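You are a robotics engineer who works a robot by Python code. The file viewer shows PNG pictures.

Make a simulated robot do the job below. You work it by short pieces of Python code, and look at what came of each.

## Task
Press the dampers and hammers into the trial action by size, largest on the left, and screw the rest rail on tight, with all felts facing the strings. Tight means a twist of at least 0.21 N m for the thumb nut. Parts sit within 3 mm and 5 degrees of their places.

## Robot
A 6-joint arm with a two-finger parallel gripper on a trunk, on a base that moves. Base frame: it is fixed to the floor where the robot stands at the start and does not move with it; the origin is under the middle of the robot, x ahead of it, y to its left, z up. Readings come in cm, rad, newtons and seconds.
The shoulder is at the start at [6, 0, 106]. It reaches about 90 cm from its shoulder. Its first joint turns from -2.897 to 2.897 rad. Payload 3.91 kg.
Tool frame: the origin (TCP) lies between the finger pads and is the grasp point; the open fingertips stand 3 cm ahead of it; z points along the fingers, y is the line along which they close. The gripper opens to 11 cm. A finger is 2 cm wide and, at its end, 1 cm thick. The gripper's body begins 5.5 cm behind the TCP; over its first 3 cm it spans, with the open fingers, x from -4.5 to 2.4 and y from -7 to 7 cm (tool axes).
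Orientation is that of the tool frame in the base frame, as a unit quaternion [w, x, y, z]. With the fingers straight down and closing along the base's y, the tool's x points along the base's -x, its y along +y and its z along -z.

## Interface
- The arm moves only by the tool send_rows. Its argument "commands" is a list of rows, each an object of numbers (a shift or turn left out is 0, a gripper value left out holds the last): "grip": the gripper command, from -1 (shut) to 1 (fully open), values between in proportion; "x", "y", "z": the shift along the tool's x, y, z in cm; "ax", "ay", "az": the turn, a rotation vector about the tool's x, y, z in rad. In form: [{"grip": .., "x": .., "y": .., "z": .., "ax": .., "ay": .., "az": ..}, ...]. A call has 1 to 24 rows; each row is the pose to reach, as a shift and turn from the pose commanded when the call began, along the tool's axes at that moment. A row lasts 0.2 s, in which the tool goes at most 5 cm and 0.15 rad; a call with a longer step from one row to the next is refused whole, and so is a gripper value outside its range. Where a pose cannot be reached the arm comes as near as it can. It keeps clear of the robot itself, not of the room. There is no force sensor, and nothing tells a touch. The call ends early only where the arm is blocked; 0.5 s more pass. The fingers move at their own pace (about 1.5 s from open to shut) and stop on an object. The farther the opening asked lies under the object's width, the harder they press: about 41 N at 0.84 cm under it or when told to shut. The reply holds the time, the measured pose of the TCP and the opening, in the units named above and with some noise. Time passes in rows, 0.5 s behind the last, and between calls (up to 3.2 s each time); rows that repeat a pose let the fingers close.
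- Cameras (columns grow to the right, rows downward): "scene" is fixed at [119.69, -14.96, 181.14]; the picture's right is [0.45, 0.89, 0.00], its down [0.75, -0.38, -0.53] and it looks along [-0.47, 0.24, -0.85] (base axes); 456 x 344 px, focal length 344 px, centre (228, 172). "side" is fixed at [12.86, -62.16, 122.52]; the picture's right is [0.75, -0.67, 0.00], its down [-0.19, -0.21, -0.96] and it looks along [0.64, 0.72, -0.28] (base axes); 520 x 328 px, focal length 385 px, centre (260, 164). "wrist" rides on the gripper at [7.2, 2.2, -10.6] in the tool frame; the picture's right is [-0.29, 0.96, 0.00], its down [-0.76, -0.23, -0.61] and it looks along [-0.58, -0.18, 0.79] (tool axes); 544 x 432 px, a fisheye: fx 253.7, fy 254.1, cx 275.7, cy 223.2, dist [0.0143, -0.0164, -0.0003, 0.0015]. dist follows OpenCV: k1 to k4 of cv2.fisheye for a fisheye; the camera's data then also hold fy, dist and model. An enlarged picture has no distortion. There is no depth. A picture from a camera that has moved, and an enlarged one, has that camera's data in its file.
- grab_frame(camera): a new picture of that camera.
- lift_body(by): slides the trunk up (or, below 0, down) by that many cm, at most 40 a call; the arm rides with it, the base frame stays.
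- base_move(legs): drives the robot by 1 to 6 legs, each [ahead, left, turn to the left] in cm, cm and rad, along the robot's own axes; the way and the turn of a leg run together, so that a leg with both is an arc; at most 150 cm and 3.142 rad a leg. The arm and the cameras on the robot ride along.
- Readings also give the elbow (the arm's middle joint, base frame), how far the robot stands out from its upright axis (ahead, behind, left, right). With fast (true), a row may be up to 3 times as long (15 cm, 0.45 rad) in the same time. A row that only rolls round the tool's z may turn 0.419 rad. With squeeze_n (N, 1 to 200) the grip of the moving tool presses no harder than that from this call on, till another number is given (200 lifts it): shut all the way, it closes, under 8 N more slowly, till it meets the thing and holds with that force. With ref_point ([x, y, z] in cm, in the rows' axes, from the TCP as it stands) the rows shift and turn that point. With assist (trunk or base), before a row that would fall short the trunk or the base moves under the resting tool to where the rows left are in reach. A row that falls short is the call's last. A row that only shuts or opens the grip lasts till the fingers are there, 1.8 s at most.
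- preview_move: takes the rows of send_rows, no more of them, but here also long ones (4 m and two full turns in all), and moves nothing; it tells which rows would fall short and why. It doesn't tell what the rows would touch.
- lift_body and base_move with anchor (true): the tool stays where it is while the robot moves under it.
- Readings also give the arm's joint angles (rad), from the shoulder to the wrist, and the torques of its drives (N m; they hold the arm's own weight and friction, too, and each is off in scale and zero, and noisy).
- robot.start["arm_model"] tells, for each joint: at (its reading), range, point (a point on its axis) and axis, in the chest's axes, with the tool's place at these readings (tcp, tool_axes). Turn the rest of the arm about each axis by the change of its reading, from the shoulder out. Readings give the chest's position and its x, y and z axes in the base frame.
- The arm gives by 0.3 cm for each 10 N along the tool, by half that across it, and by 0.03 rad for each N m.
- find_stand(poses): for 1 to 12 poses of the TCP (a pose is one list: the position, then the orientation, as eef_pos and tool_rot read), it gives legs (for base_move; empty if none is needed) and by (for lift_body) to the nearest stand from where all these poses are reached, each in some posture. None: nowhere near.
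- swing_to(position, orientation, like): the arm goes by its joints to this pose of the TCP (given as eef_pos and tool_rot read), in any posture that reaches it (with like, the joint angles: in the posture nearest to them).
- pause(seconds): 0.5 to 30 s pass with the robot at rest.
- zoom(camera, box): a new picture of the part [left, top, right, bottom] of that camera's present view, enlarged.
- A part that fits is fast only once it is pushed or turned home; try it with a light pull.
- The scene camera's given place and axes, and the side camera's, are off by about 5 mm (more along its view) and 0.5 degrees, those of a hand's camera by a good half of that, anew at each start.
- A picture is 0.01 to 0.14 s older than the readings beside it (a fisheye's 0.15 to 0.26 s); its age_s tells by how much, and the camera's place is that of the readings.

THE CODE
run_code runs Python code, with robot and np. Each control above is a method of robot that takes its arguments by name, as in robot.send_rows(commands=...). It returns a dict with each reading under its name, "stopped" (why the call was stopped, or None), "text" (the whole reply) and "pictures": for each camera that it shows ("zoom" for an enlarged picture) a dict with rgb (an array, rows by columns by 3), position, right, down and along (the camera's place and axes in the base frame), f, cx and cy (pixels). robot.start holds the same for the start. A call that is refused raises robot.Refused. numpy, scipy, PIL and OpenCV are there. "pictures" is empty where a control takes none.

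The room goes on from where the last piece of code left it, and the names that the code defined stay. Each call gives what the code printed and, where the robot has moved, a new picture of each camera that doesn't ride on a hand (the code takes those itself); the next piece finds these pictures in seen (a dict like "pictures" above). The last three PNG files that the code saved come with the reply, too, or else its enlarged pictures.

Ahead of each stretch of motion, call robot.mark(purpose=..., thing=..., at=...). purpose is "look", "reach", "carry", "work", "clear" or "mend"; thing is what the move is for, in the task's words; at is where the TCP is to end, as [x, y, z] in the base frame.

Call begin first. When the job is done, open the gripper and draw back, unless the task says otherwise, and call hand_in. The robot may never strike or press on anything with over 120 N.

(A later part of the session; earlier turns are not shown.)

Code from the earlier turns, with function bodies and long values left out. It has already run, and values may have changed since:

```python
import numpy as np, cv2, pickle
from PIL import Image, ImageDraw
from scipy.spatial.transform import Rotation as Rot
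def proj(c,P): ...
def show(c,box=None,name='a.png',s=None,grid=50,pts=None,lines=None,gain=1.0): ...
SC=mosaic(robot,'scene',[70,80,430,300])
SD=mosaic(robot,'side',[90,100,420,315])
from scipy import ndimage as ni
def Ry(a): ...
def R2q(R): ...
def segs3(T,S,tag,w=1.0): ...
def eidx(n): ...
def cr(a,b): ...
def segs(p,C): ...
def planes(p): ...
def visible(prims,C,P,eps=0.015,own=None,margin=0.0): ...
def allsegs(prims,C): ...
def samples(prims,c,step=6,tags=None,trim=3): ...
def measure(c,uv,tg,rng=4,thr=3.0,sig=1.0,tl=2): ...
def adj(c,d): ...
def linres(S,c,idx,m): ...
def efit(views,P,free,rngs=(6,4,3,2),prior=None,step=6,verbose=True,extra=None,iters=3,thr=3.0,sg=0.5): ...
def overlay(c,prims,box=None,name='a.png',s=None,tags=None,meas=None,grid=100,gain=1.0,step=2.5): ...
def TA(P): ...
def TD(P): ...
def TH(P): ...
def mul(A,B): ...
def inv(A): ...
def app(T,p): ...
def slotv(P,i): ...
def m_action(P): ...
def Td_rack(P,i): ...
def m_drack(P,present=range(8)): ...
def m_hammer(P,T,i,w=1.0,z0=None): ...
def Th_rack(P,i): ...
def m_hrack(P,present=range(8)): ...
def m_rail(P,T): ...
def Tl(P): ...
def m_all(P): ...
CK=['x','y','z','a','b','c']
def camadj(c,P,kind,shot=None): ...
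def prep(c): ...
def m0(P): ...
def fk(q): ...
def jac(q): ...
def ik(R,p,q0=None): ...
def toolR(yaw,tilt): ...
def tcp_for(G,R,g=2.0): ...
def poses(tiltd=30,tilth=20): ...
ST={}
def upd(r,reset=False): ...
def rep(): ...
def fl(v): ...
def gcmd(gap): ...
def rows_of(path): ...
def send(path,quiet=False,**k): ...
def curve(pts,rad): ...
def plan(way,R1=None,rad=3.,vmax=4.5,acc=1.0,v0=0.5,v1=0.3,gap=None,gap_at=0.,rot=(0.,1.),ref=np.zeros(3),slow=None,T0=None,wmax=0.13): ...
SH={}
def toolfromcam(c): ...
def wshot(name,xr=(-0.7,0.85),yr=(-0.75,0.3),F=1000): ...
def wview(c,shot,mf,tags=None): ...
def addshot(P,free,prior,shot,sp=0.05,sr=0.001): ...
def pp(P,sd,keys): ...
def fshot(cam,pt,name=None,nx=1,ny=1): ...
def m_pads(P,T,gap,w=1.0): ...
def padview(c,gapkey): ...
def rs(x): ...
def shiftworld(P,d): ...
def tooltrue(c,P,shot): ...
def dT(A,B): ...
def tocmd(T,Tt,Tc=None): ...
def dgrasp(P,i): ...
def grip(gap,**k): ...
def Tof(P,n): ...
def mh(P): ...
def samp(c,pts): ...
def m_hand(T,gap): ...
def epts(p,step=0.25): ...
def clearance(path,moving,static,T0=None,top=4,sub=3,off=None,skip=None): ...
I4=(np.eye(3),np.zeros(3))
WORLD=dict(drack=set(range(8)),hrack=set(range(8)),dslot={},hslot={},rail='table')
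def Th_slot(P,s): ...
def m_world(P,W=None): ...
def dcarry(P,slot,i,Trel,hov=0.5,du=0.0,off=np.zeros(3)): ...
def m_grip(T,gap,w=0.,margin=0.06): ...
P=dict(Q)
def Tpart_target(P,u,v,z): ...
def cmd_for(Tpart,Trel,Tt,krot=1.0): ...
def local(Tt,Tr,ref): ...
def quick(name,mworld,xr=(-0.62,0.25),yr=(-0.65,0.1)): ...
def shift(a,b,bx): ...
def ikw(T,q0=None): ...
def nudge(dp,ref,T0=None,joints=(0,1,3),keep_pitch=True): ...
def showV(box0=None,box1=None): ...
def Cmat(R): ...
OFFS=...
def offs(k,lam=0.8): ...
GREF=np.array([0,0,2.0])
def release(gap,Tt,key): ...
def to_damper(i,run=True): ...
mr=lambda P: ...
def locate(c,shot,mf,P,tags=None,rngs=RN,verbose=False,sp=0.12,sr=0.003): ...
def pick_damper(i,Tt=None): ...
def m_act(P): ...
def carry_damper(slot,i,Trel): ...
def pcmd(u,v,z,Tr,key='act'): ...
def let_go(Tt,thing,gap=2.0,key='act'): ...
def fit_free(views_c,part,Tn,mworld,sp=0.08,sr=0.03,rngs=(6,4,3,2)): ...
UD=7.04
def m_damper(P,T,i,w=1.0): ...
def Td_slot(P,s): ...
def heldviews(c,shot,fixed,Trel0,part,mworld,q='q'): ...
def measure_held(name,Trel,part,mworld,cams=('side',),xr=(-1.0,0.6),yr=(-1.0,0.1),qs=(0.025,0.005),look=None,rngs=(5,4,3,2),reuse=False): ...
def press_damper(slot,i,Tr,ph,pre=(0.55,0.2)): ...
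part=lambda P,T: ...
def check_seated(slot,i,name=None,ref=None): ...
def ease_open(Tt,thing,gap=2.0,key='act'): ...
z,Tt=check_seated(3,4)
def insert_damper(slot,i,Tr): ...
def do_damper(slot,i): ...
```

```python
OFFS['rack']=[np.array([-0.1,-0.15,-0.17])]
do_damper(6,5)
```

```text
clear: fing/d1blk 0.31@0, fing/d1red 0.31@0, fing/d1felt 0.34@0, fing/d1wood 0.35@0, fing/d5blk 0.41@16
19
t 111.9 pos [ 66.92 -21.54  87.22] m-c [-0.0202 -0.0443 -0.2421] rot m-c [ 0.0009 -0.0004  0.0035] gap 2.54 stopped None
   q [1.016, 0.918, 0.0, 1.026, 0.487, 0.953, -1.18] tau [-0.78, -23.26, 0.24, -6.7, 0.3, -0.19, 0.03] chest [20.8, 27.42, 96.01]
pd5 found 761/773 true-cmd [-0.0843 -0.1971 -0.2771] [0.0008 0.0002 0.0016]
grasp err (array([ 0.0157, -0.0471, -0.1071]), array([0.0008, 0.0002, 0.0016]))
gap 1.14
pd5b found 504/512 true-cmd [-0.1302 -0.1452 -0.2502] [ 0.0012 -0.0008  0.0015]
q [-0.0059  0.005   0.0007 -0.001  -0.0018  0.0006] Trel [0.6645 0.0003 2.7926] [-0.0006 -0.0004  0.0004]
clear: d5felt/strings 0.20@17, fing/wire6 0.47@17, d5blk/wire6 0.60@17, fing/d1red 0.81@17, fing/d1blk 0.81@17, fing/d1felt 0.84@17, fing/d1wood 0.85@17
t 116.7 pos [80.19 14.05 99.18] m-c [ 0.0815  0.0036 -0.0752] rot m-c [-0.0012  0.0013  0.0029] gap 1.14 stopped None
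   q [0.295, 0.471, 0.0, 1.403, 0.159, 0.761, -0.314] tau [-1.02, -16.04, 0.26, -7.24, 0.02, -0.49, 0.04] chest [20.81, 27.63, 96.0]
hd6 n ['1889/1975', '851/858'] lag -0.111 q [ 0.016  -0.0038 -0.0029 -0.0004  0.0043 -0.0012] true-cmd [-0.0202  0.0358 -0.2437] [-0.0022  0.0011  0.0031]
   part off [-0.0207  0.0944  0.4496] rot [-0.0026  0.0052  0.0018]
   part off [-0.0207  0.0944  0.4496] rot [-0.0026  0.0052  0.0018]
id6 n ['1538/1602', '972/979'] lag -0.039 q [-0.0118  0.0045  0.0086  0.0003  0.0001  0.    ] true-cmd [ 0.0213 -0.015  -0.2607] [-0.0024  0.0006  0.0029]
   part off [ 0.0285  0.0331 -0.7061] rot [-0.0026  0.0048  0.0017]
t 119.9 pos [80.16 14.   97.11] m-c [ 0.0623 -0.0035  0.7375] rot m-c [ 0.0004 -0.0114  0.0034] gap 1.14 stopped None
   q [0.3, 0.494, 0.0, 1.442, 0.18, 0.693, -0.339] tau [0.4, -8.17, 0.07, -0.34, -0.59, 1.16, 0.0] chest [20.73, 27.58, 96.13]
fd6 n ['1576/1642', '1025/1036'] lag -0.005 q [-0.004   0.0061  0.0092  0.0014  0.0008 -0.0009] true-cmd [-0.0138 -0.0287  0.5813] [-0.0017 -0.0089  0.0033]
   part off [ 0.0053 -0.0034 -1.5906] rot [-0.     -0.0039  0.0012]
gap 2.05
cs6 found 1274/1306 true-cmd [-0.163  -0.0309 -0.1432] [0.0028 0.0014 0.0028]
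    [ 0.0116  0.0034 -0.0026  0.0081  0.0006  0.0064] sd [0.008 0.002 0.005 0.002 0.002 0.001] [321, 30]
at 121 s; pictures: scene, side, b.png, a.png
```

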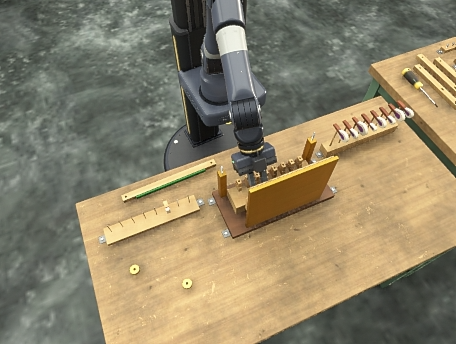

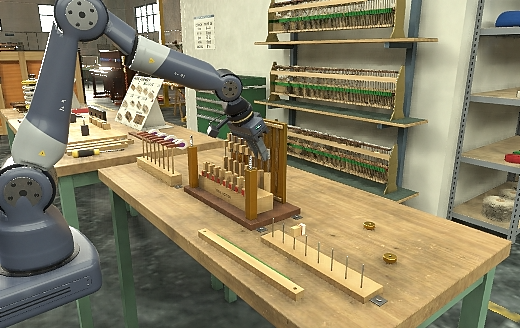

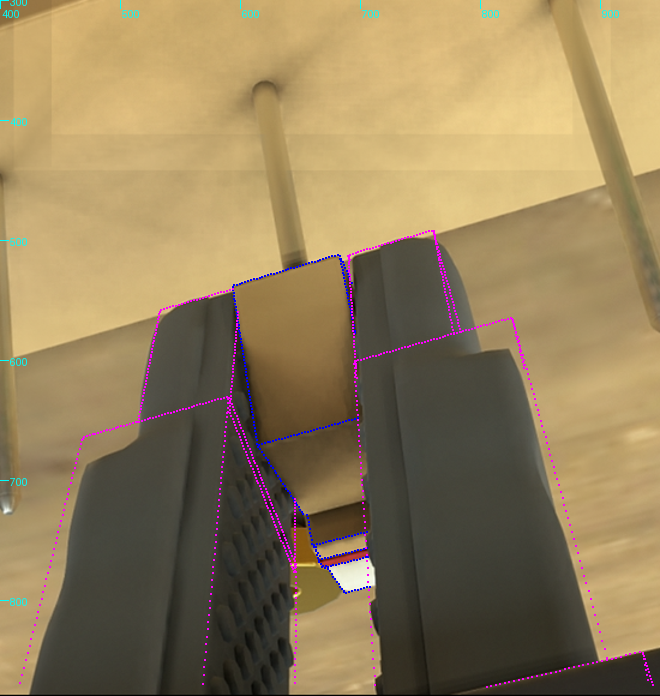

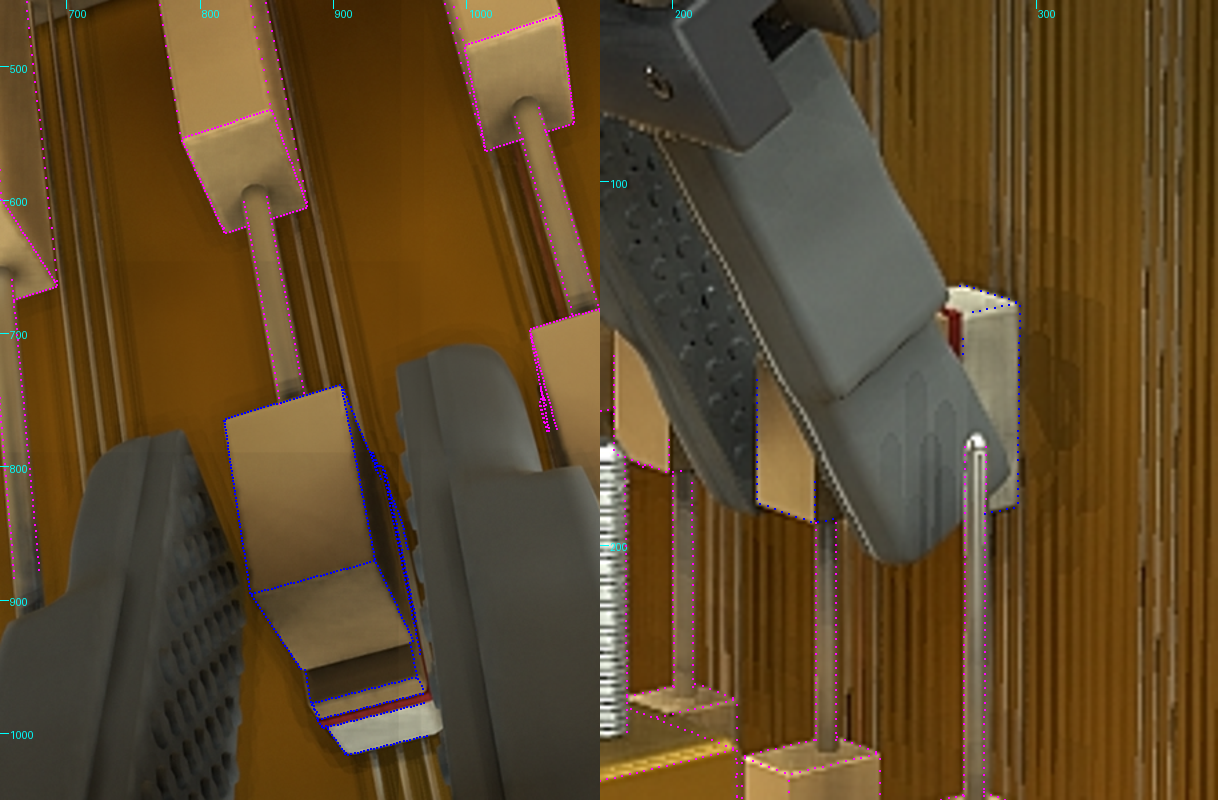

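```python
OFFS['rack']=[np.array([-0.03,-0.1,-0.17])]
do_damper(7,2)
```

```text
clear: fing/d5blk 0.34@0, fing/d5red 0.34@0, fing/d5felt 0.37@0, fing/d5wood 0.38@0, fing/d2blk 0.40@15
16
t 124.5 pos [ 67.64 -10.96  87.47] m-c [ 0.0668 -0.196   0.0079] rot m-c [-0.0025 -0.0003  0.0006] gap 2.53 stopped None
   q [0.887, 0.719, 0.0, 1.389, 0.524, 0.752, -1.152] tau [-0.85, -18.75, 0.1, -6.21, 0.27, -0.22, 0.06] chest [20.81, 27.55, 96.05]
pd2 found 732/749 true-cmd [-0.0853 -0.2122 -0.0652] [-0.0009  0.0001  0.0011]
grasp err (array([-0.0553, -0.1122,  0.1048]), array([-0.0009,  0.0001,  0.0011]))
gap 1.19
pd2b found 517/522 true-cmd [-0.0464 -0.1528 -0.0798] [-0.001  -0.0007  0.0014]
q [ 0.0163  0.0342 -0.0094  0.0064 -0.0069 -0.0033] Trel [0.7806 0.0009 2.9363] [ 0.0008 -0.0054  0.0043]
clear: d2felt/strings 0.20@15, fing/wire7 0.48@15, d2blk/wire7 0.60@15, fing/d5red 0.80@15, fing/d5blk 0.80@15, fing/d5felt 0.83@15, fing/d5wood 0.84@15
t 129.2 pos [80.01 10.99 99.39] m-c [ 0.0639 -0.0326 -0.0511] rot m-c [-0.0017 -0.0018  0.0026] gap 1.19 stopped None
   q [0.361, 0.492, 0.0, 1.363, 0.201, 0.794, -0.4] tau [-0.14, -16.7, 0.15, -7.47, -0.01, -0.34, 0.0] chest [20.83, 27.6, 96.05]
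hd7 n ['1528/1659', '788/800'] lag 0.017 q [ 0.0029 -0.0008  0.0054  0.0001  0.0053 -0.0011] true-cmd [ 0.037  -0.0387 -0.183 ] [-0.0008 -0.0027  0.0012]
   part off [0.0311 0.0018 0.5208] rot [-0.0006  0.0026  0.0001]
   part off [0.0311 0.0018 0.5208] rot [-0.0006  0.0026  0.0001]
id7 n ['1137/1241', '906/924'] lag -0.096 q [-0.002   0.0043  0.005   0.0002  0.0021 -0.    ] true-cmd [-0.0421 -0.0664 -0.1565] [-0.0018 -0.003   0.0025]
   part off [-0.03   -0.0283 -0.6156] rot [-0.0013  0.0043  0.0014]
t 132.1 pos [79.94 11.08 97.11] m-c [-0.0484  0.0375  0.5722] rot m-c [-0.004  -0.0119  0.0022] gap 1.19 stopped None
   q [0.361, 0.513, 0.0, 1.405, 0.218, 0.724, -0.424] tau [-0.47, -8.45, 0.15, -1.39, -0.49, 0.68, 0.07] chest [20.68, 27.54, 95.96]
fd7 n ['1148/1232', '968/989'] lag 0.007 q [0.003  0.0038 0.0073 0.0004 0.0022 0.    ] true-cmd [-0.0447 -0.0597  0.596 ] [-0.003  -0.0098  0.0024]
   part off [ 0.016  -0.0019 -1.5903] rot [-0.0018 -0.0024  0.0013]
gap 2.06
cs7 found 875/953 true-cmd [-0.0741 -0.1023 -0.2575] [ 0.0021 -0.0004  0.0024]
    [ 0.007  -0.0002 -0.008   0.0058  0.0017  0.0062] sd [0.008 0.002 0.005 0.002 0.002 0.001] [296, 26]
at 133 s; pictures: scene, side, b.png, a.png
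```

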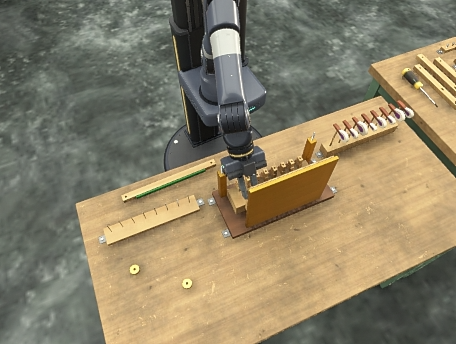

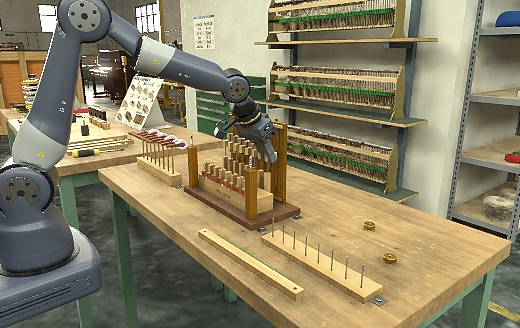

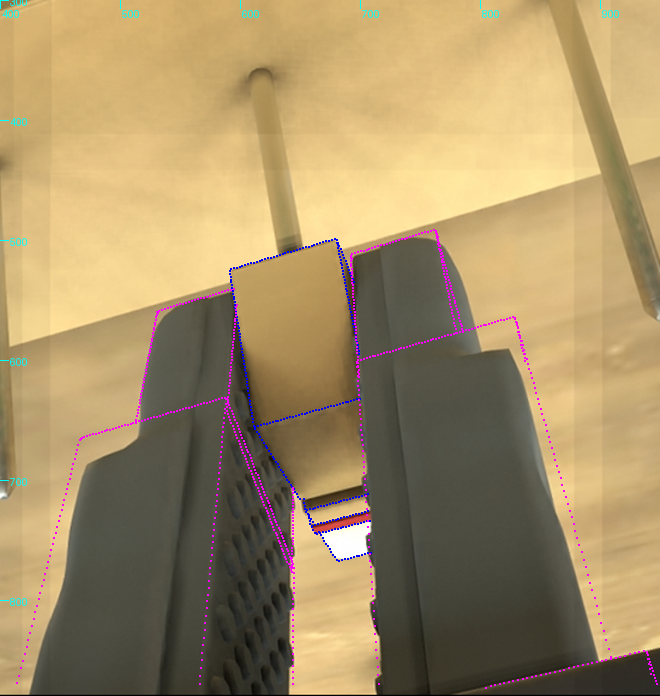

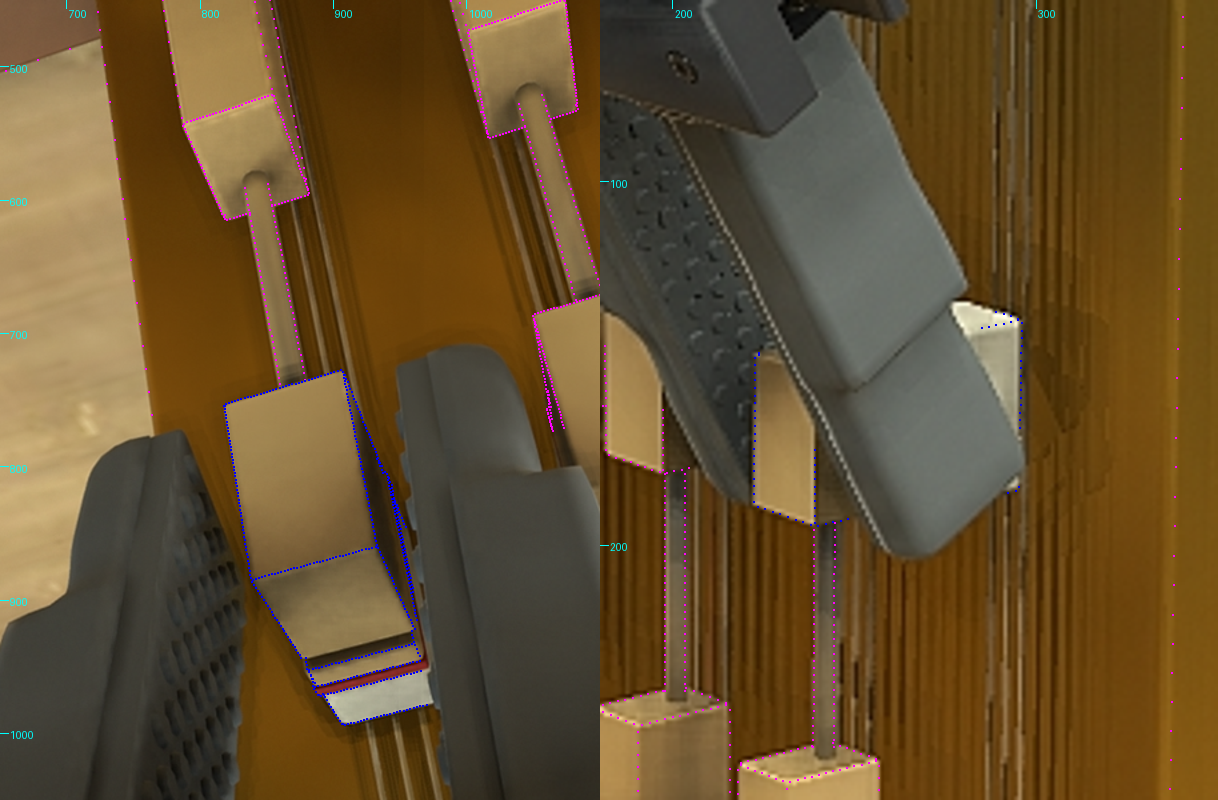

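```python
pickle.dump((P,WORLD,ST['Tc'],OFFS),open('state1.pkl','wb'))
scc=camadj(SC,P,'sc')
def ortho(c,T,xr,zr,y,s=60):
    X,Z=np.meshgrid(np.arange(xr[0],xr[1],1/s),np.arange(zr[1],zr[0],-1/s)); uv=proj(c,app(T,np.stack([X,0*X+y,Z],-1)))-0.5
    return cv2.remap(c['rgb'],uv[...,0].astype(np.float32),uv[...,1].astype(np.float32),cv2.INTER_CUBIC)
ims=[]
for i in range(8):
    im=ortho(scc,Th_rack(P,i),(-0.5,6),(-2.5,2.5),-0.53,50).copy()
    for x in range(0,6): cv2.line(im,(int((x+0.5)*50),120),(int((x+0.5)*50),130),(0,0,255),1)
    for z in(-2,-1,1,2): cv2.line(im,(300,int(125-z*50)),(324,int(125-z*50)),(0,0,255),1)
    cv2.putText(im,str(i),(5,25),0,0.9,(0,0,0),2); ims.append(im)
Image.fromarray(np.vstack([np.hstack(ims[:4]),np.hstack(ims[4:])])).save('a.png')
for i in range(8):
    xx=np.arange(0,4,0.01); s_=samp(scc,app(Th_rack(P,i),np.c_[xx,0*xx,0*xx+0.62]))[:,2]
    im=ortho(scc,Th_rack(P,i),(-0.5,6),(-2.5,2.5),-0.53,50).astype(int); pur=(im[...,2]>im[...,1]+25)&(im[...,0]<170)
    lab,n=ni.label(pur); ks=[k for k in range(1,n+1) if (lab==k)[100:150,150:].any()]; pur=np.isin(lab,ks); zz=np.where(pur.any(1))[0]
    print(i,'felt starts',xx[np.argmax(s_>190)].round(2),'purple height',(zz.max()-zz.min()+1)/50,'area',pur.sum()/2500)
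print({k:round(P[k],3) for k in('hz','qh','hh','hw','htip','ht0','ht1','hth','shr','hr','uz')},[round(P['hry%d'%i],4) for i in range(8)])
```

```text
0 felt starts 1.77 purple height 1.18 area 1.644
1 felt starts 0.88 purple height 1.74 area 2.812
2 felt starts 2.38 purple height 0.88 area 1.0952
3 felt starts 1.47 purple height 1.4 area 2.0912
4 felt starts 2.66 purple height 0.68 area 0.7792
5 felt starts 0.58 purple height 1.86 area 3.0496
6 felt starts 2.06 purple height 1.0 area 1.2792
7 felt starts 1.17 purple height 1.54 area 2.4304
{'hz': 13.304, 'qh': 3.776, 'hh': 0.485, 'hw': 0.529, 'htip': 5.449, 'ht0': -2.014, 'ht1': -0.608, 'hth': 0.234, 'shr': 0.267, 'hr': 0.305, 'uz': 10.475} [0.0245, 0.0252, 0.0251, 0.0256, 0.0261, 0.0262, 0.0263, 0.0269]
at 133 s; pictures: a.png
```

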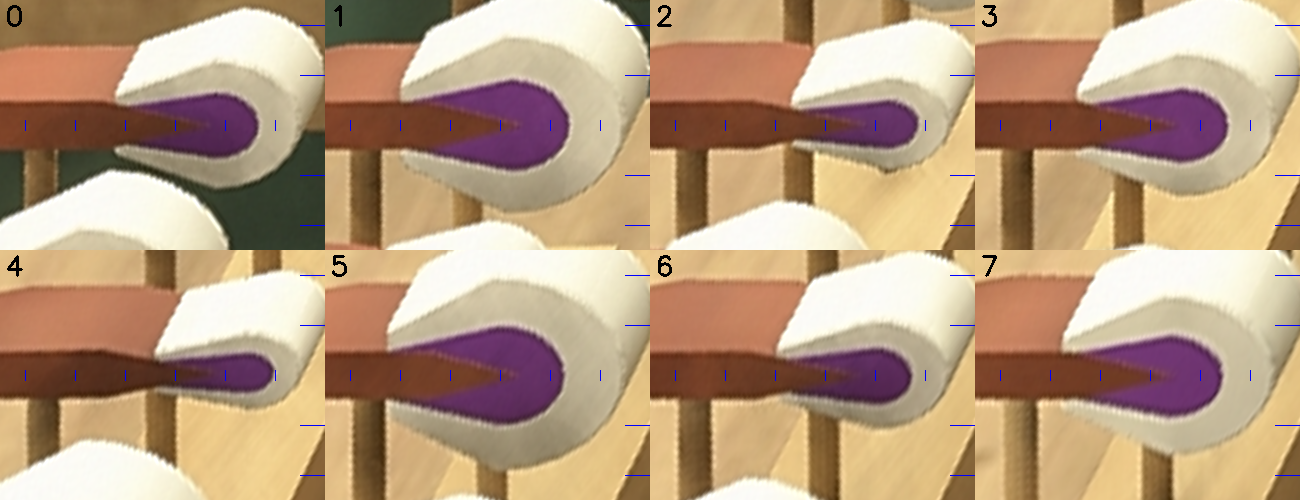

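```python
HORD=[5,1,7,3,0,6,2,4]
for k,i in enumerate(HORD): P['hR%d'%i]=1.87-0.16*k; P['hx%d'%i]=0.78+0.263*k
P['hL']=12.6; P['hseat']=20.8; P['qr']=0.305
TILTH=np.radians(25); GH_=np.array([-0.15,0,0.05])
def hgrasp(P,i):
    T=Th_rack(P,i); R=TH(P)[0]@Ry(0.026)@toolR(0,TILTH); return R,app(T,GH_)-2.0*R[:,2]
OFFS['hrack']=[np.array([-0.03,0.03,-0.2])]
def to_hammer(i,first=False,run=True):
    A=TA(P); R0,p0=ST['Tc']; G0=app(ST['Tc'],GREF); R,p=hgrasp(P,i); G=p+2*R[:,2]-offs('hrack')
    if first: way=[G0-6.5*R0[:,2],app(A,(-1,15,24)),G-8.5*R[:,2],G]; rad=[3.5,8,4]
    else: way=[G0-6*R0[:,2],app(A,(-3,17,26)),G-8.5*R[:,2],G]; rad=[2.8,8,4]
    path=plan(way,R,rad=rad,ref=GREF,gap=2.6,gap_at=8,slow=[(0,1.5,1.2),(-2,0,1.1)],v0=0.5,v1=0.15,acc=1.1,vmax=4.7)
    out=clearance(path,m_hand(I4,2.0),m_world(P),top=8,off=(np.eye(3),offs('act'))); print(len(path))
    assert out[0][1][0]>0.15
    if run:
        robot.mark(purpose='reach',thing='next hammer by size',at=fl(path[-1][1])); send(path)
    return path
path=to_hammer(5,True)
mhr=lambda P:m_hrack(P,WORLD['hrack'])
c=wshot('ph5',(-0.9,1.0),(-1.0,0.2),F=1000); Tt=locate(c,'ph5',mhr,P); print(dT(Tt,hgrasp(P,5)))
v=wview(c,'ph5',mhr); overlay(v[0](P),v[1](P),None,'a.png')
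```

```text
clear: fing/h5wood 0.39@19, fing/d5red 0.40@0, fing/d2red 0.40@0, fing/d5blk 0.40@0, fing/d2blk 0.40@0, fing/h5felt 0.41@19, fing/d5felt 0.43@0, fing/d2felt 0.43@0
20
t 138.1 pos [72.12 54.98 95.05] m-c [ 0.2152 -0.1889 -0.1362] rot m-c [-0.005  -0.0008  0.0013] gap 2.56 stopped None
   q [-0.639, 0.538, 0.0, 1.403, -0.342, 0.911, 0.883] tau [-0.11, -17.39, 0.16, -7.2, -0.32, -0.11, 0.0] chest [20.76, 27.63, 96.09]
ph5 found 959/1704 true-cmd [ 0.3575 -0.1955 -0.3265] [-0.0015  0.0433  0.0012]
(array([ 0.3875, -0.2255, -0.1265]), array([-0.0015,  0.0433,  0.0012]))
at 138 s; pictures: scene, side, a.png
```

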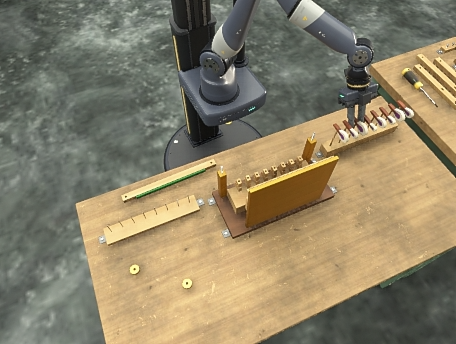

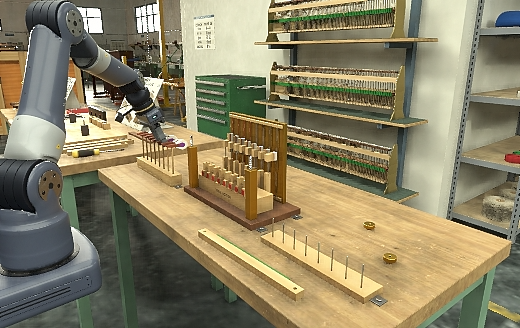

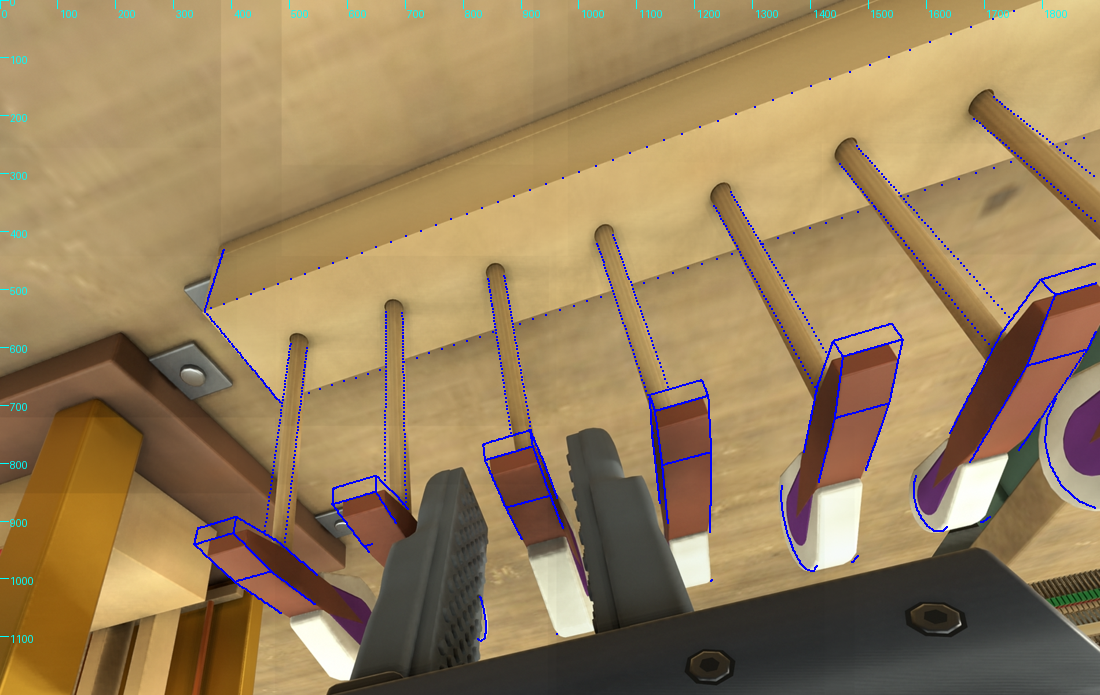

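```python
def locate(c,shot,mf,P,tags=None,rngs=(10,6,3,2),verbose=False,sp=0.12,sr=0.003):
    for k in CK: P[shot+k]=0.
    f0={}; addshot(P,f0,{},shot,sp,sr); v=wview(c,shot,mf,tags)
    Q,sd,M=efit([v],P,{k:f0[k] for k in list(f0)[:3]},rngs=(28,20,14,10),verbose=verbose,prior={k:0. for k in f0})
    Q,sd,M=efit([v],Q,f0,rngs=rngs,verbose=verbose,prior={k:0. for k in f0})
    P.update({k:Q[k] for k in f0}); Tt=tooltrue(c,P,shot)
    n=len(samples(v[1](P),v[0](P),6,tags)[0])
    print(shot,'found %d/%d'%(len(M[0][0]),n),'true-cmd',*dT(Tt,ST['Tc']))
    return Tt
for k in CK: P['ph5'+k]=0.
overlay(v[0](P),v[1](P),None,'b.png')
Tt=locate(c,'ph5',mhr,P,verbose=True); print(dT(Tt,hgrasp(P,5)))
overlay(v[0](P),v[1](P),None,'a.png')
```

```text
rng 28  1614:1.67
rng 20  1633:1.16
rng 14  1628:1.14
rng 10  1624:1.11
rng 10  1625:1.00
rng 6  1614:0.94
rng 3  1593:0.89
rng 2  1561:0.87
ph5 found 1561/1684 true-cmd [-0.1036 -0.1656 -0.3673] [-0.0047 -0.0009  0.0013]
(array([-0.0736, -0.1956, -0.1673]), array([-0.0047, -0.0009,  0.0013]))
at 138 s; pictures: b.png, a.png
```

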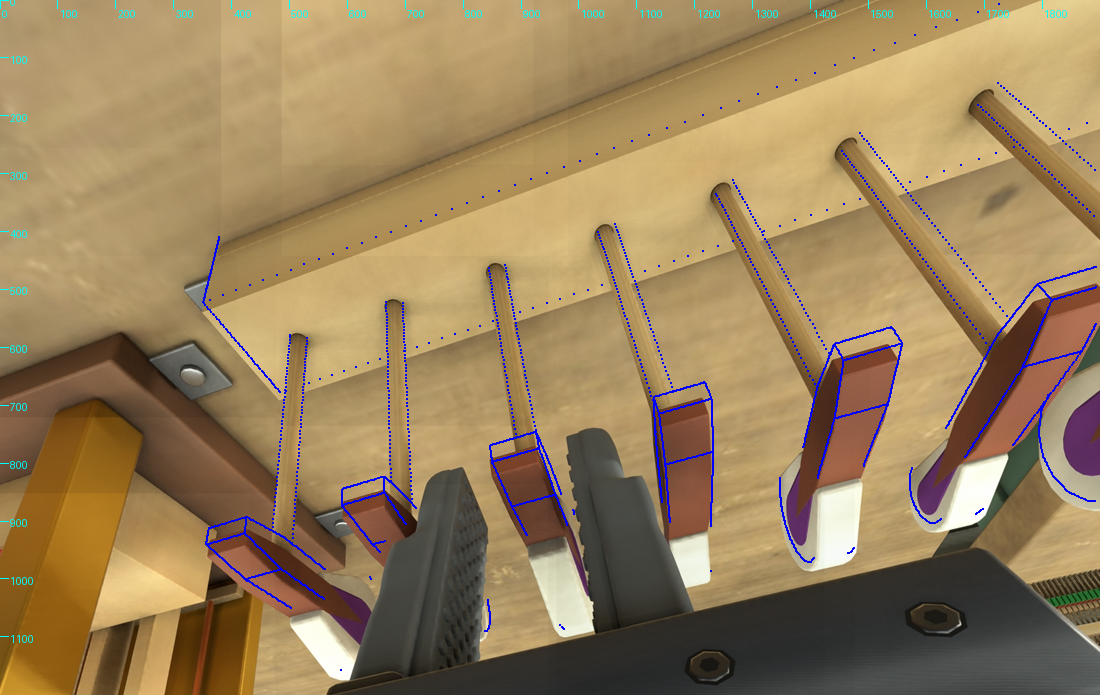

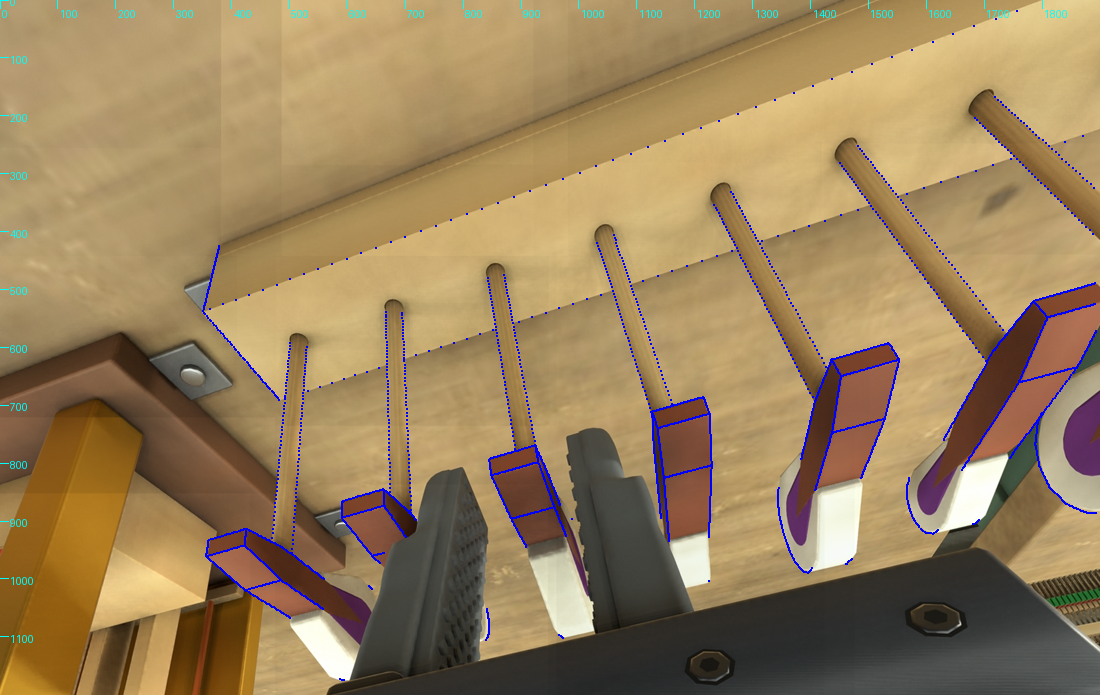

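```python
f0={k:0.1 for k in('hh','hw','ht0','ht1','hth','shr','hz','qh','qu','htip','hfw')}; f0['hpitch']=0.003
for i in range(8): f0['hrx%d'%i]=0.01; f0['hry%d'%i]=0.01; f0['hyaw%d'%i]=0.02
pr={}; addshot(P,f0,pr,'ph5',0.15,0.003)
def m0h(P): return m_action(P)+m_hrack(P)
Vh=[(lambda P:camadj(SC,P,'sc'),m0h,lambda t:t[0]=='h' and t[:4]!='hole'),(lambda P:camadj(SD,P,'sd'),m0h,lambda t:t[0]=='h' and t[:4]!='hole'),v]
Q,sd,M=efit(Vh,P,f0,rngs=(3,3,2),prior=pr); pp(Q,sd,f0); P.update(Q)
Tt=tooltrue(c,P,'ph5'); print(dT(Tt,hgrasp(P,5)))
def pick_hammer(i,Tt=None):
    mr=lambda P:m_hrack(P,WORLD['hrack']); n='ph%d'%i; win=((-0.7,0.7),(-0.9,0.1))
    if Tt is None: c=wshot(n,*win,F=1000); Tt=locate(c,n,mr,P)
    OFFS['hrack'].append(Tt[1]-ST['Tc'][1])
    e=dT(Tt,hgrasp(P,i)); print('grasp err',e); assert np.abs(e[0]).max()<0.4
    R,p=ST['Tc']
    if np.abs(e[0][:2]).max()>0.1: p=p-0.7*e[0]*[1,1,0]; send([(R,p,None),(R,p,0)],quiet=True)
    else: grip(0,quiet=True)
    print('gap',ST['gap']); assert 0.9<ST['gap']<1.2
    n+='b'; c=wshot(n,*win,F=1000); Tt=locate(c,n,mr,P,tags=lambda t:not t.startswith('h%d'%i))
    Trel0=mul(inv(Tt),Th_rack(P,i))
    # the pads centre the head and hold it parallel to themselves
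    Rr=Trel0[0]; a=np.arctan2(-Rr[2,0],Rr[0,0]); Trel0=(Ry(a),Trel0[1]*[1,0,1]); f0={}
    for k in CK: P['q'+k]=0.
    addshot(P,f0,{},'q',0.05,0.01); Tn=toolfromcam(c)
    mh=lambda P:m_hammer(P,mul(mul(Tn,Trel0),Tof(P,'q')),i,z0=-9.2)+m_grip(Tn,c['gap'],margin=0.0)
    Q,sd,M=efit([(lambda P:camadj(c,P,'wr'),mh,None)],P,f0,rngs=(10,7,5,3,2),step=4,verbose=False)
    Trel=mul(Trel0,Tof(Q,'q')); print('q',np.array([Q[k] for k in f0]),'Trel',Trel[1],Rot.from_matrix(Trel[0]@toolR(0,TILTH)).as_rotvec())
    overlay(camadj(c,Q,'wr'),mh(Q),[450,300,1000,1000],'b.png',s=1.2)
    WORLD['hrack'].discard(i); return Trel
Trel=pick_hammer(5,Tt); rep()
```

```text
rng 3  488:0.26 651:0.23 1588:0.43
rng 3  490:0.26 647:0.24 1592:0.44
rng 2  487:0.25 643:0.22 1571:0.41
hh 0.4920±0.0014; hw 0.5230±0.0007; ht0 -2.0104±0.0049; ht1 -0.6740±0.0141; hth 0.2274±0.0009; shr 0.2729±0.0009; hz 13.2966±0.0027; qh 3.7768±0.0047; qu 2.0023±0.0027; htip 5.4405±0.0138; hfw 0.5117±0.0075; hpitch 3.5982±0.0014; hrx0 0.0011±0.0010; hry0 0.0243±0.0012; hyaw0 0.0039±0.0054; hrx1 0.0000±0.0009; hry1 0.0248±0.0008; hyaw1 0.0006±0.0023; hrx2 -0.0002±0.0005; hry2 0.0262±0.0005; hyaw2 0.0028±0.0013; hrx3 0.0010±0.0004; hry3 0.0265±0.0005; hyaw3 0.0036±0.0010; hrx4 0.0012±0.0004; hry4 0.0261±0.0005; hyaw4 0.0008±0.0011; hrx5 0.0017±0.0004; hry5 0.0257±0.0005; hyaw5 0.0018±0.0016; hrx6 0.0008±0.0005; hry6 0.0260±0.0005; hyaw6 -0.0011±0.0019; hrx7 -0.0002±0.0006; hry7 0.0260±0.0006; hyaw7 -0.0033±0.0019; ph5x -0.1619±0.0100; ph5y 0.0709±0.0090; ph5z -0.2246±0.0069; ph5a 0.0020±0.0003; ph5b -0.0003±0.0006; ph5c 0.0016±0.0003
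(array([-0.0635, -0.1957, -0.1707]), array([-0.0036, -0.0022,  0.0008]))
grasp err (array([-0.0635, -0.1957, -0.1707]), array([-0.0036, -0.0022,  0.0008]))
gap 0.98
ph5b found 1102/1171 true-cmd [-0.0643 -0.1617 -0.2739] [-0.0044 -0.0021  0.0008]
q [-0.0519  0.0078  0.0352  0.0103 -0.0046 -0.002 ] Trel [-0.0868  0.0078  1.9862] [-0.0085 -0.0026  0.0062]
t 138.9 pos [72.01 55.23 95.04] m-c [ 0.0608 -0.0759 -0.1462] rot m-c [-0.0062 -0.0007 -0.003 ] gap 0.98 stopped None
   q [-0.642, 0.541, 0.0, 1.396, -0.344, 0.918, 0.887] tau [-0.7, -17.38, 0.24, -6.68, -0.36, -0.21, 0.06] chest [20.76, 27.63, 96.09]
at 139 s; pictures: scene, side, b.png
```

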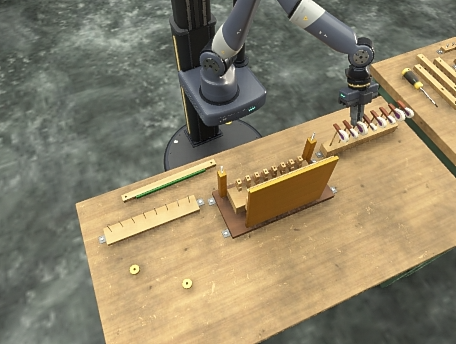

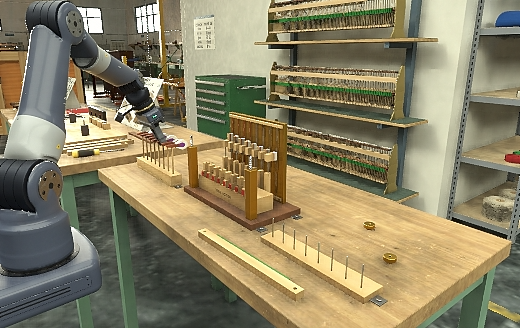

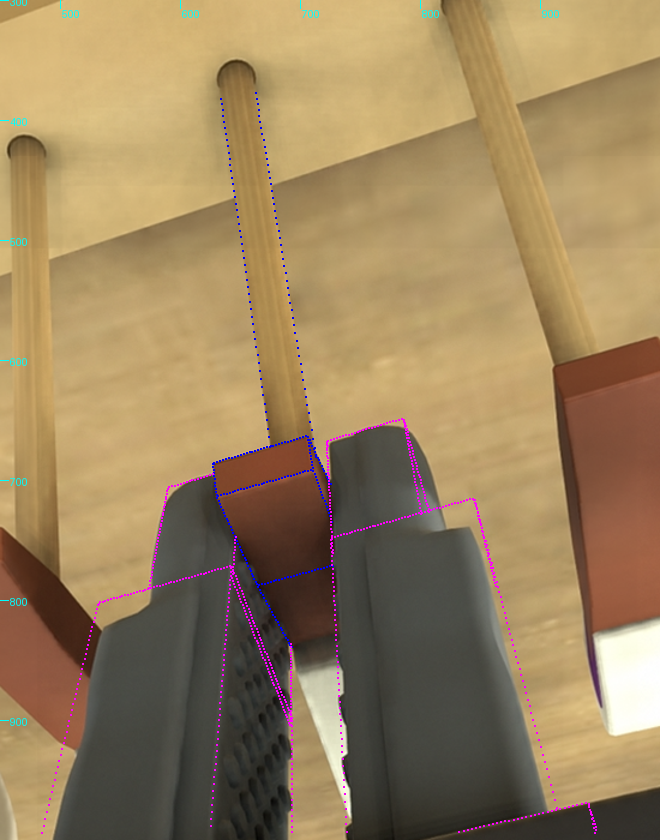

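```python
OFFS['hact']=[np.array([-0.03,-0.02,-0.22])]
def hcarry(slot,i,Trel,hov):
    A=TA(P); v=slotv(P,slot); tip=app(Trel,(0,0,-P['hL'])); o=app(ST['Tc'],tip); ax=(ST['Tc'][0]@Trel[0])[:,2]; off=-offs('hact')
    vr=app(inv(A),o)[1]; Rt=A[0]@Trel[0].T; zt=13.0 if slot==0 else 14.3
    way=[o+7*ax,app(A,(-8.6,vr-1.0,10.5)),app(A,(-7.5,17,zt)),app(A,(-5.5,v+0.6,zt))+off,app(A,(0,v,zt-0.3))+off,app(A,(0,v,P['uz']+hov))+off]
    path=plan(way,Rt,rad=[3,4,6,3.5,1.5],ref=tip,slow=[(0,3,1.4),(-1.2,0,0.8)],v0=0.3,v1=0.08,rot=(0.12,0.7),acc=1.1,vmax=4.7)
    out=clearance(path,m_hand(I4,1.0)+m_hammer(P,Trel,i),m_world(P),top=8,skip=lambda a,b:b=='hrack' and 'shank' in a,off=(np.eye(3),-off)); print(len(path))
    return path,out
path,out=hcarry(0,5,Trel,1.0)
print(np.array([app(inv(TA(P)),app((R,p),app(Trel,(0,0,-P['hL'])))) for R,p,_ in path]).round(1))
```

```text
clear: fing2/h4wood 0.99@0, h5shank/butt0 1.00@16, fing2/h6wood 1.15@0, fing/h4wood 1.49@0, fing/h4felt 1.50@0, h5shank/h6wood 1.61@6, fing/h6wood 1.62@2, fing/h6felt 1.65@2
17
[[-4.  33.3  1.8]
 [-4.  33.3  3.2]
 [-4.  33.3  4.6]
 [-4.2 33.2  6.8]
 [-5.4 33.   8.7]
 [-7.2 32.4  9.8]
 [-8.2 30.9 10.6]
 [-8.3 28.  11.2]
 [-8.  24.2 11.8]
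 [-7.6 19.7 12.5]
 [-6.9 15.7 13. ]
 [-5.9 12.8 13.1]
 [-4.2 11.2 13.1]
 [-1.9 10.7 13. ]
 [-0.6 10.6 12.8]
 [-0.1 10.5 12.2]
 [ 0.  10.5 11.7]]
at 139 s; pictures: none, as the robot has not moved
```

```python
robot.mark(purpose='carry',thing='hammer 1 of 8',at=fl(path[-1][1])); send(path)
tipw=app(TA(P),(0,slotv(P,0),P['uz']+1))
c=wshot('hh0',(-0.8,0.5),(-0.95,0.1),F=1100); f=fshot('side',tipw+[0,0,4.5],'hh0side'); g=fshot('scene',tipw+[0,0,3],'hh0scene')
Tt=locate(c,'hh0',m_act,P)
pr_=m_act(P)+m_hammer(P,mul(Tt,Trel),5)+m_grip(Tt,1.0)
overlay(camadj(c,P,'wr','hh0'),pr_,None,'a.png'); overlay(camadj(f,P,'sd'),pr_,None,'b.png',step=5); overlay(camadj(g,P,'sc'),pr_,None,'c.png',step=5)
```

```text
t 142.7 pos [ 74.25  32.36 105.82] m-c [ 0.0445 -0.068  -0.0384] rot m-c [-0.0065  0.002   0.0003] gap 0.98 stopped None
   q [-0.133, 0.258, 0.0, 1.45, -0.115, 1.014, 0.239] tau [-0.54, -12.87, 0.12, -7.65, -0.33, -0.38, 0.09] chest [20.75, 27.58, 96.09]
hh0 found 2005/2095 true-cmd [-0.0404 -0.2334 -0.1545] [-0.0045  0.0019  0.0014]
at 143 s; pictures: scene, side, a.png, b.png, c.png
```

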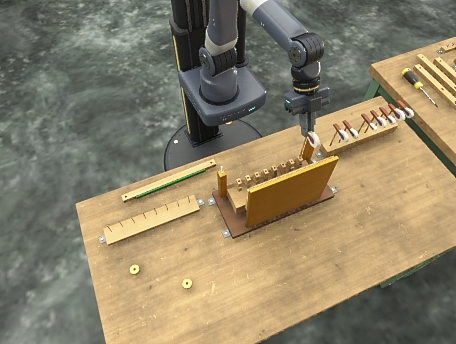

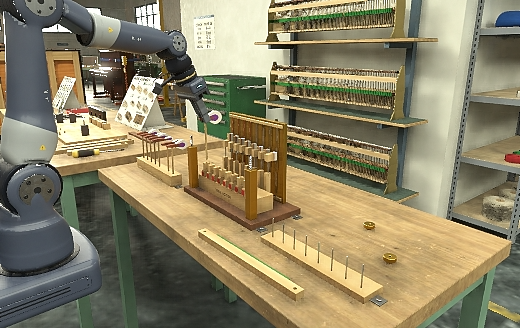

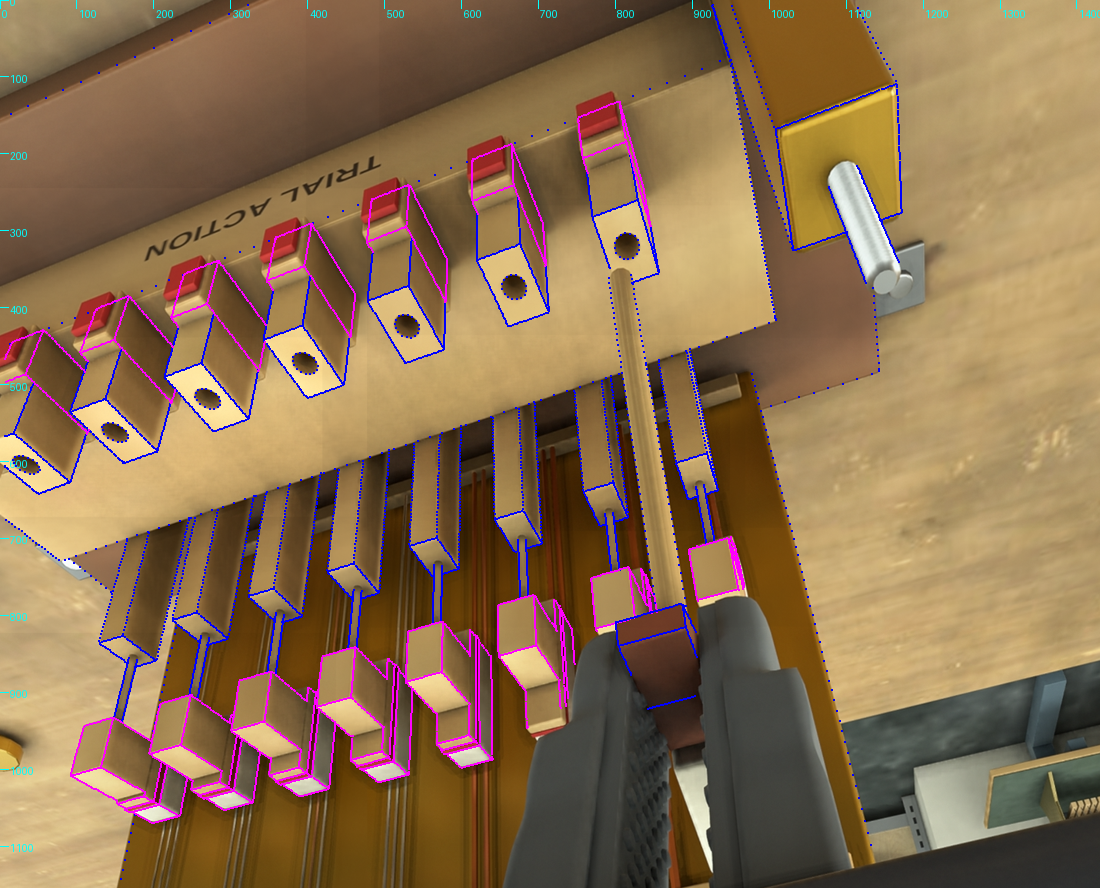

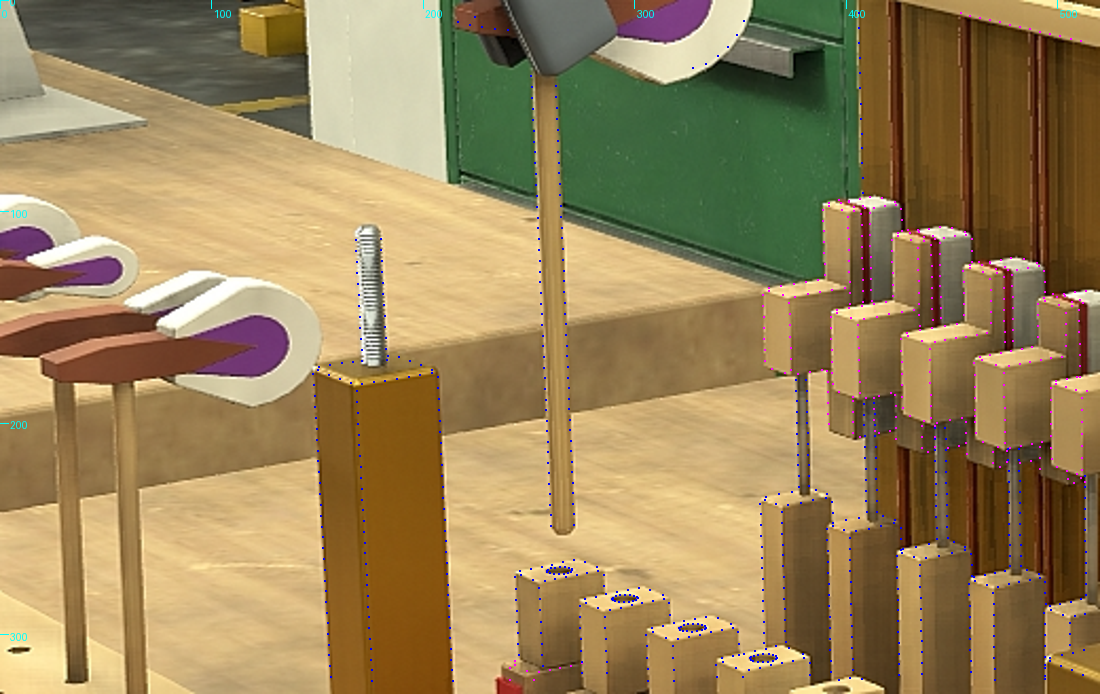

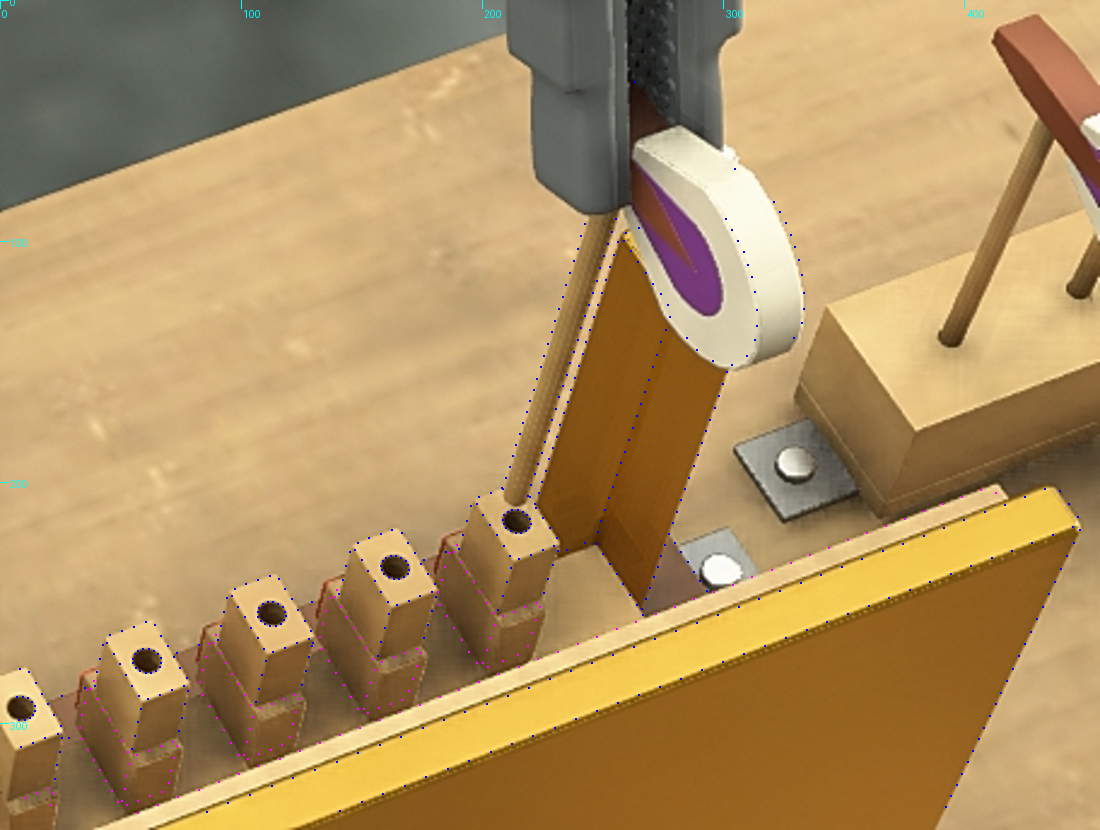

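```python
def measure_held(name,Trel,part,mworld,cams=('side',),xr=(-1.0,0.6),yr=(-1.0,0.1),qs=(0.025,0.005),look=None,rngs=(5,4,3,2),reuse=False):
    pt=look if look is not None else ST['Tm'][1]+[0,0,-2]
    c=SH[name] if reuse else wshot(name,xr,yr,F=1100)
    fx=[SH[name+k] if reuse else fshot(k,pt[k] if isinstance(pt,dict) else pt,name+k) for k in cams]
    f0={}; pr={}; P['lag']=0.
    for k in CK: P['q'+k]=0.; P[name+k]=0.
    addshot(P,f0,pr,name,0.12,0.003)
    V=heldviews(c,name,fx,Trel,part,mworld); v=wview(c,name,lambda P:mworld(P)+[dict(x,w=0) for x in part(P,mul(toolfromcam(c),Trel))])
    Q,sd,M=efit([v],P,{k:f0[k] for k in list(f0)[:3]},rngs=(24,16,10),verbose=False,prior=pr)
    Q,sd,M=efit([v],Q,f0,rngs=(10,6,3),verbose=False,prior=pr)
    if fx: Q,sd,M=efit(V[1:],Q,{'lag':0.3},rngs=(9,7,5),verbose=False,step=3)
    addshot(Q,f0,pr,'q',*qs); f0['lag']=0.15; pr['lag']=0.
    Q,sd,M=efit(V,Q,f0,rngs=rngs,verbose=False,prior=pr,step=4)
    P.update({k:Q[k] for k in f0}); Tt=tooltrue(c,P,name); Tt=(Tt[0],Tt[1]+[0,0,P['lag']]); Tr=mul(Trel,Tof(P,'q'))
    print(name,'n',['%d/%d'%(len(m[0]),len(samples(v[1](P),v[0](P),4)[0])) for m,v in zip(M,V)],'lag %.3f'%P['lag'],'q',np.array([P['q'+k] for k in CK]),'true-cmd',*dT(Tt,ST['Tc']))
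    ST['V']=V
    return Tt,Tr
def tipof(Tr): return mul(Tr,(np.eye(3),np.array([0,0,-P['hL']])))
part=lambda P,T:m_hammer(P,T,5,z0=-12.2)
Tt,Tr=measure_held('hh0',Trel,part,m_act,cams=('side','scene'),qs=(0.05,0.01),reuse=True,rngs=(7,5,4,3,2)); local(Tt,tipof(Tr),(0,slotv(P,0),P['uz']))
fc=camadj(f,P,'sd'); T=mul(Tt,Tr)
show(fc,[240,215,300,290],'a.png',s=12,grid=10,pts=proj(fc,app(T,[(0,0,-12.4),(0,0,-12.6),(0,0,-12.8)])))
cc=camadj(c,P,'wr','hh0'); T2=mul(tooltrue(c,P,'hh0'),Tr)
show(cc,[750,260,880,420],'b.png',s=6,grid=20,pts=proj(cc,app(T2,[(0,0,-12.4),(0,0,-12.6),(0,0,-12.8)])))
```

```text
hh0 n ['2999/3110', '763/767', '501/505'] lag -0.118 q [ 0.0263 -0.0036 -0.0262  0.0015  0.      0.005 ] true-cmd [-0.0411 -0.2335 -0.272 ] [-0.0045  0.0018  0.0014]
   part off [ 0.0066 -0.2641  0.9205] rot [-0.0031  0.0016  0.0064]
at 143 s; pictures: a.png, b.png
```

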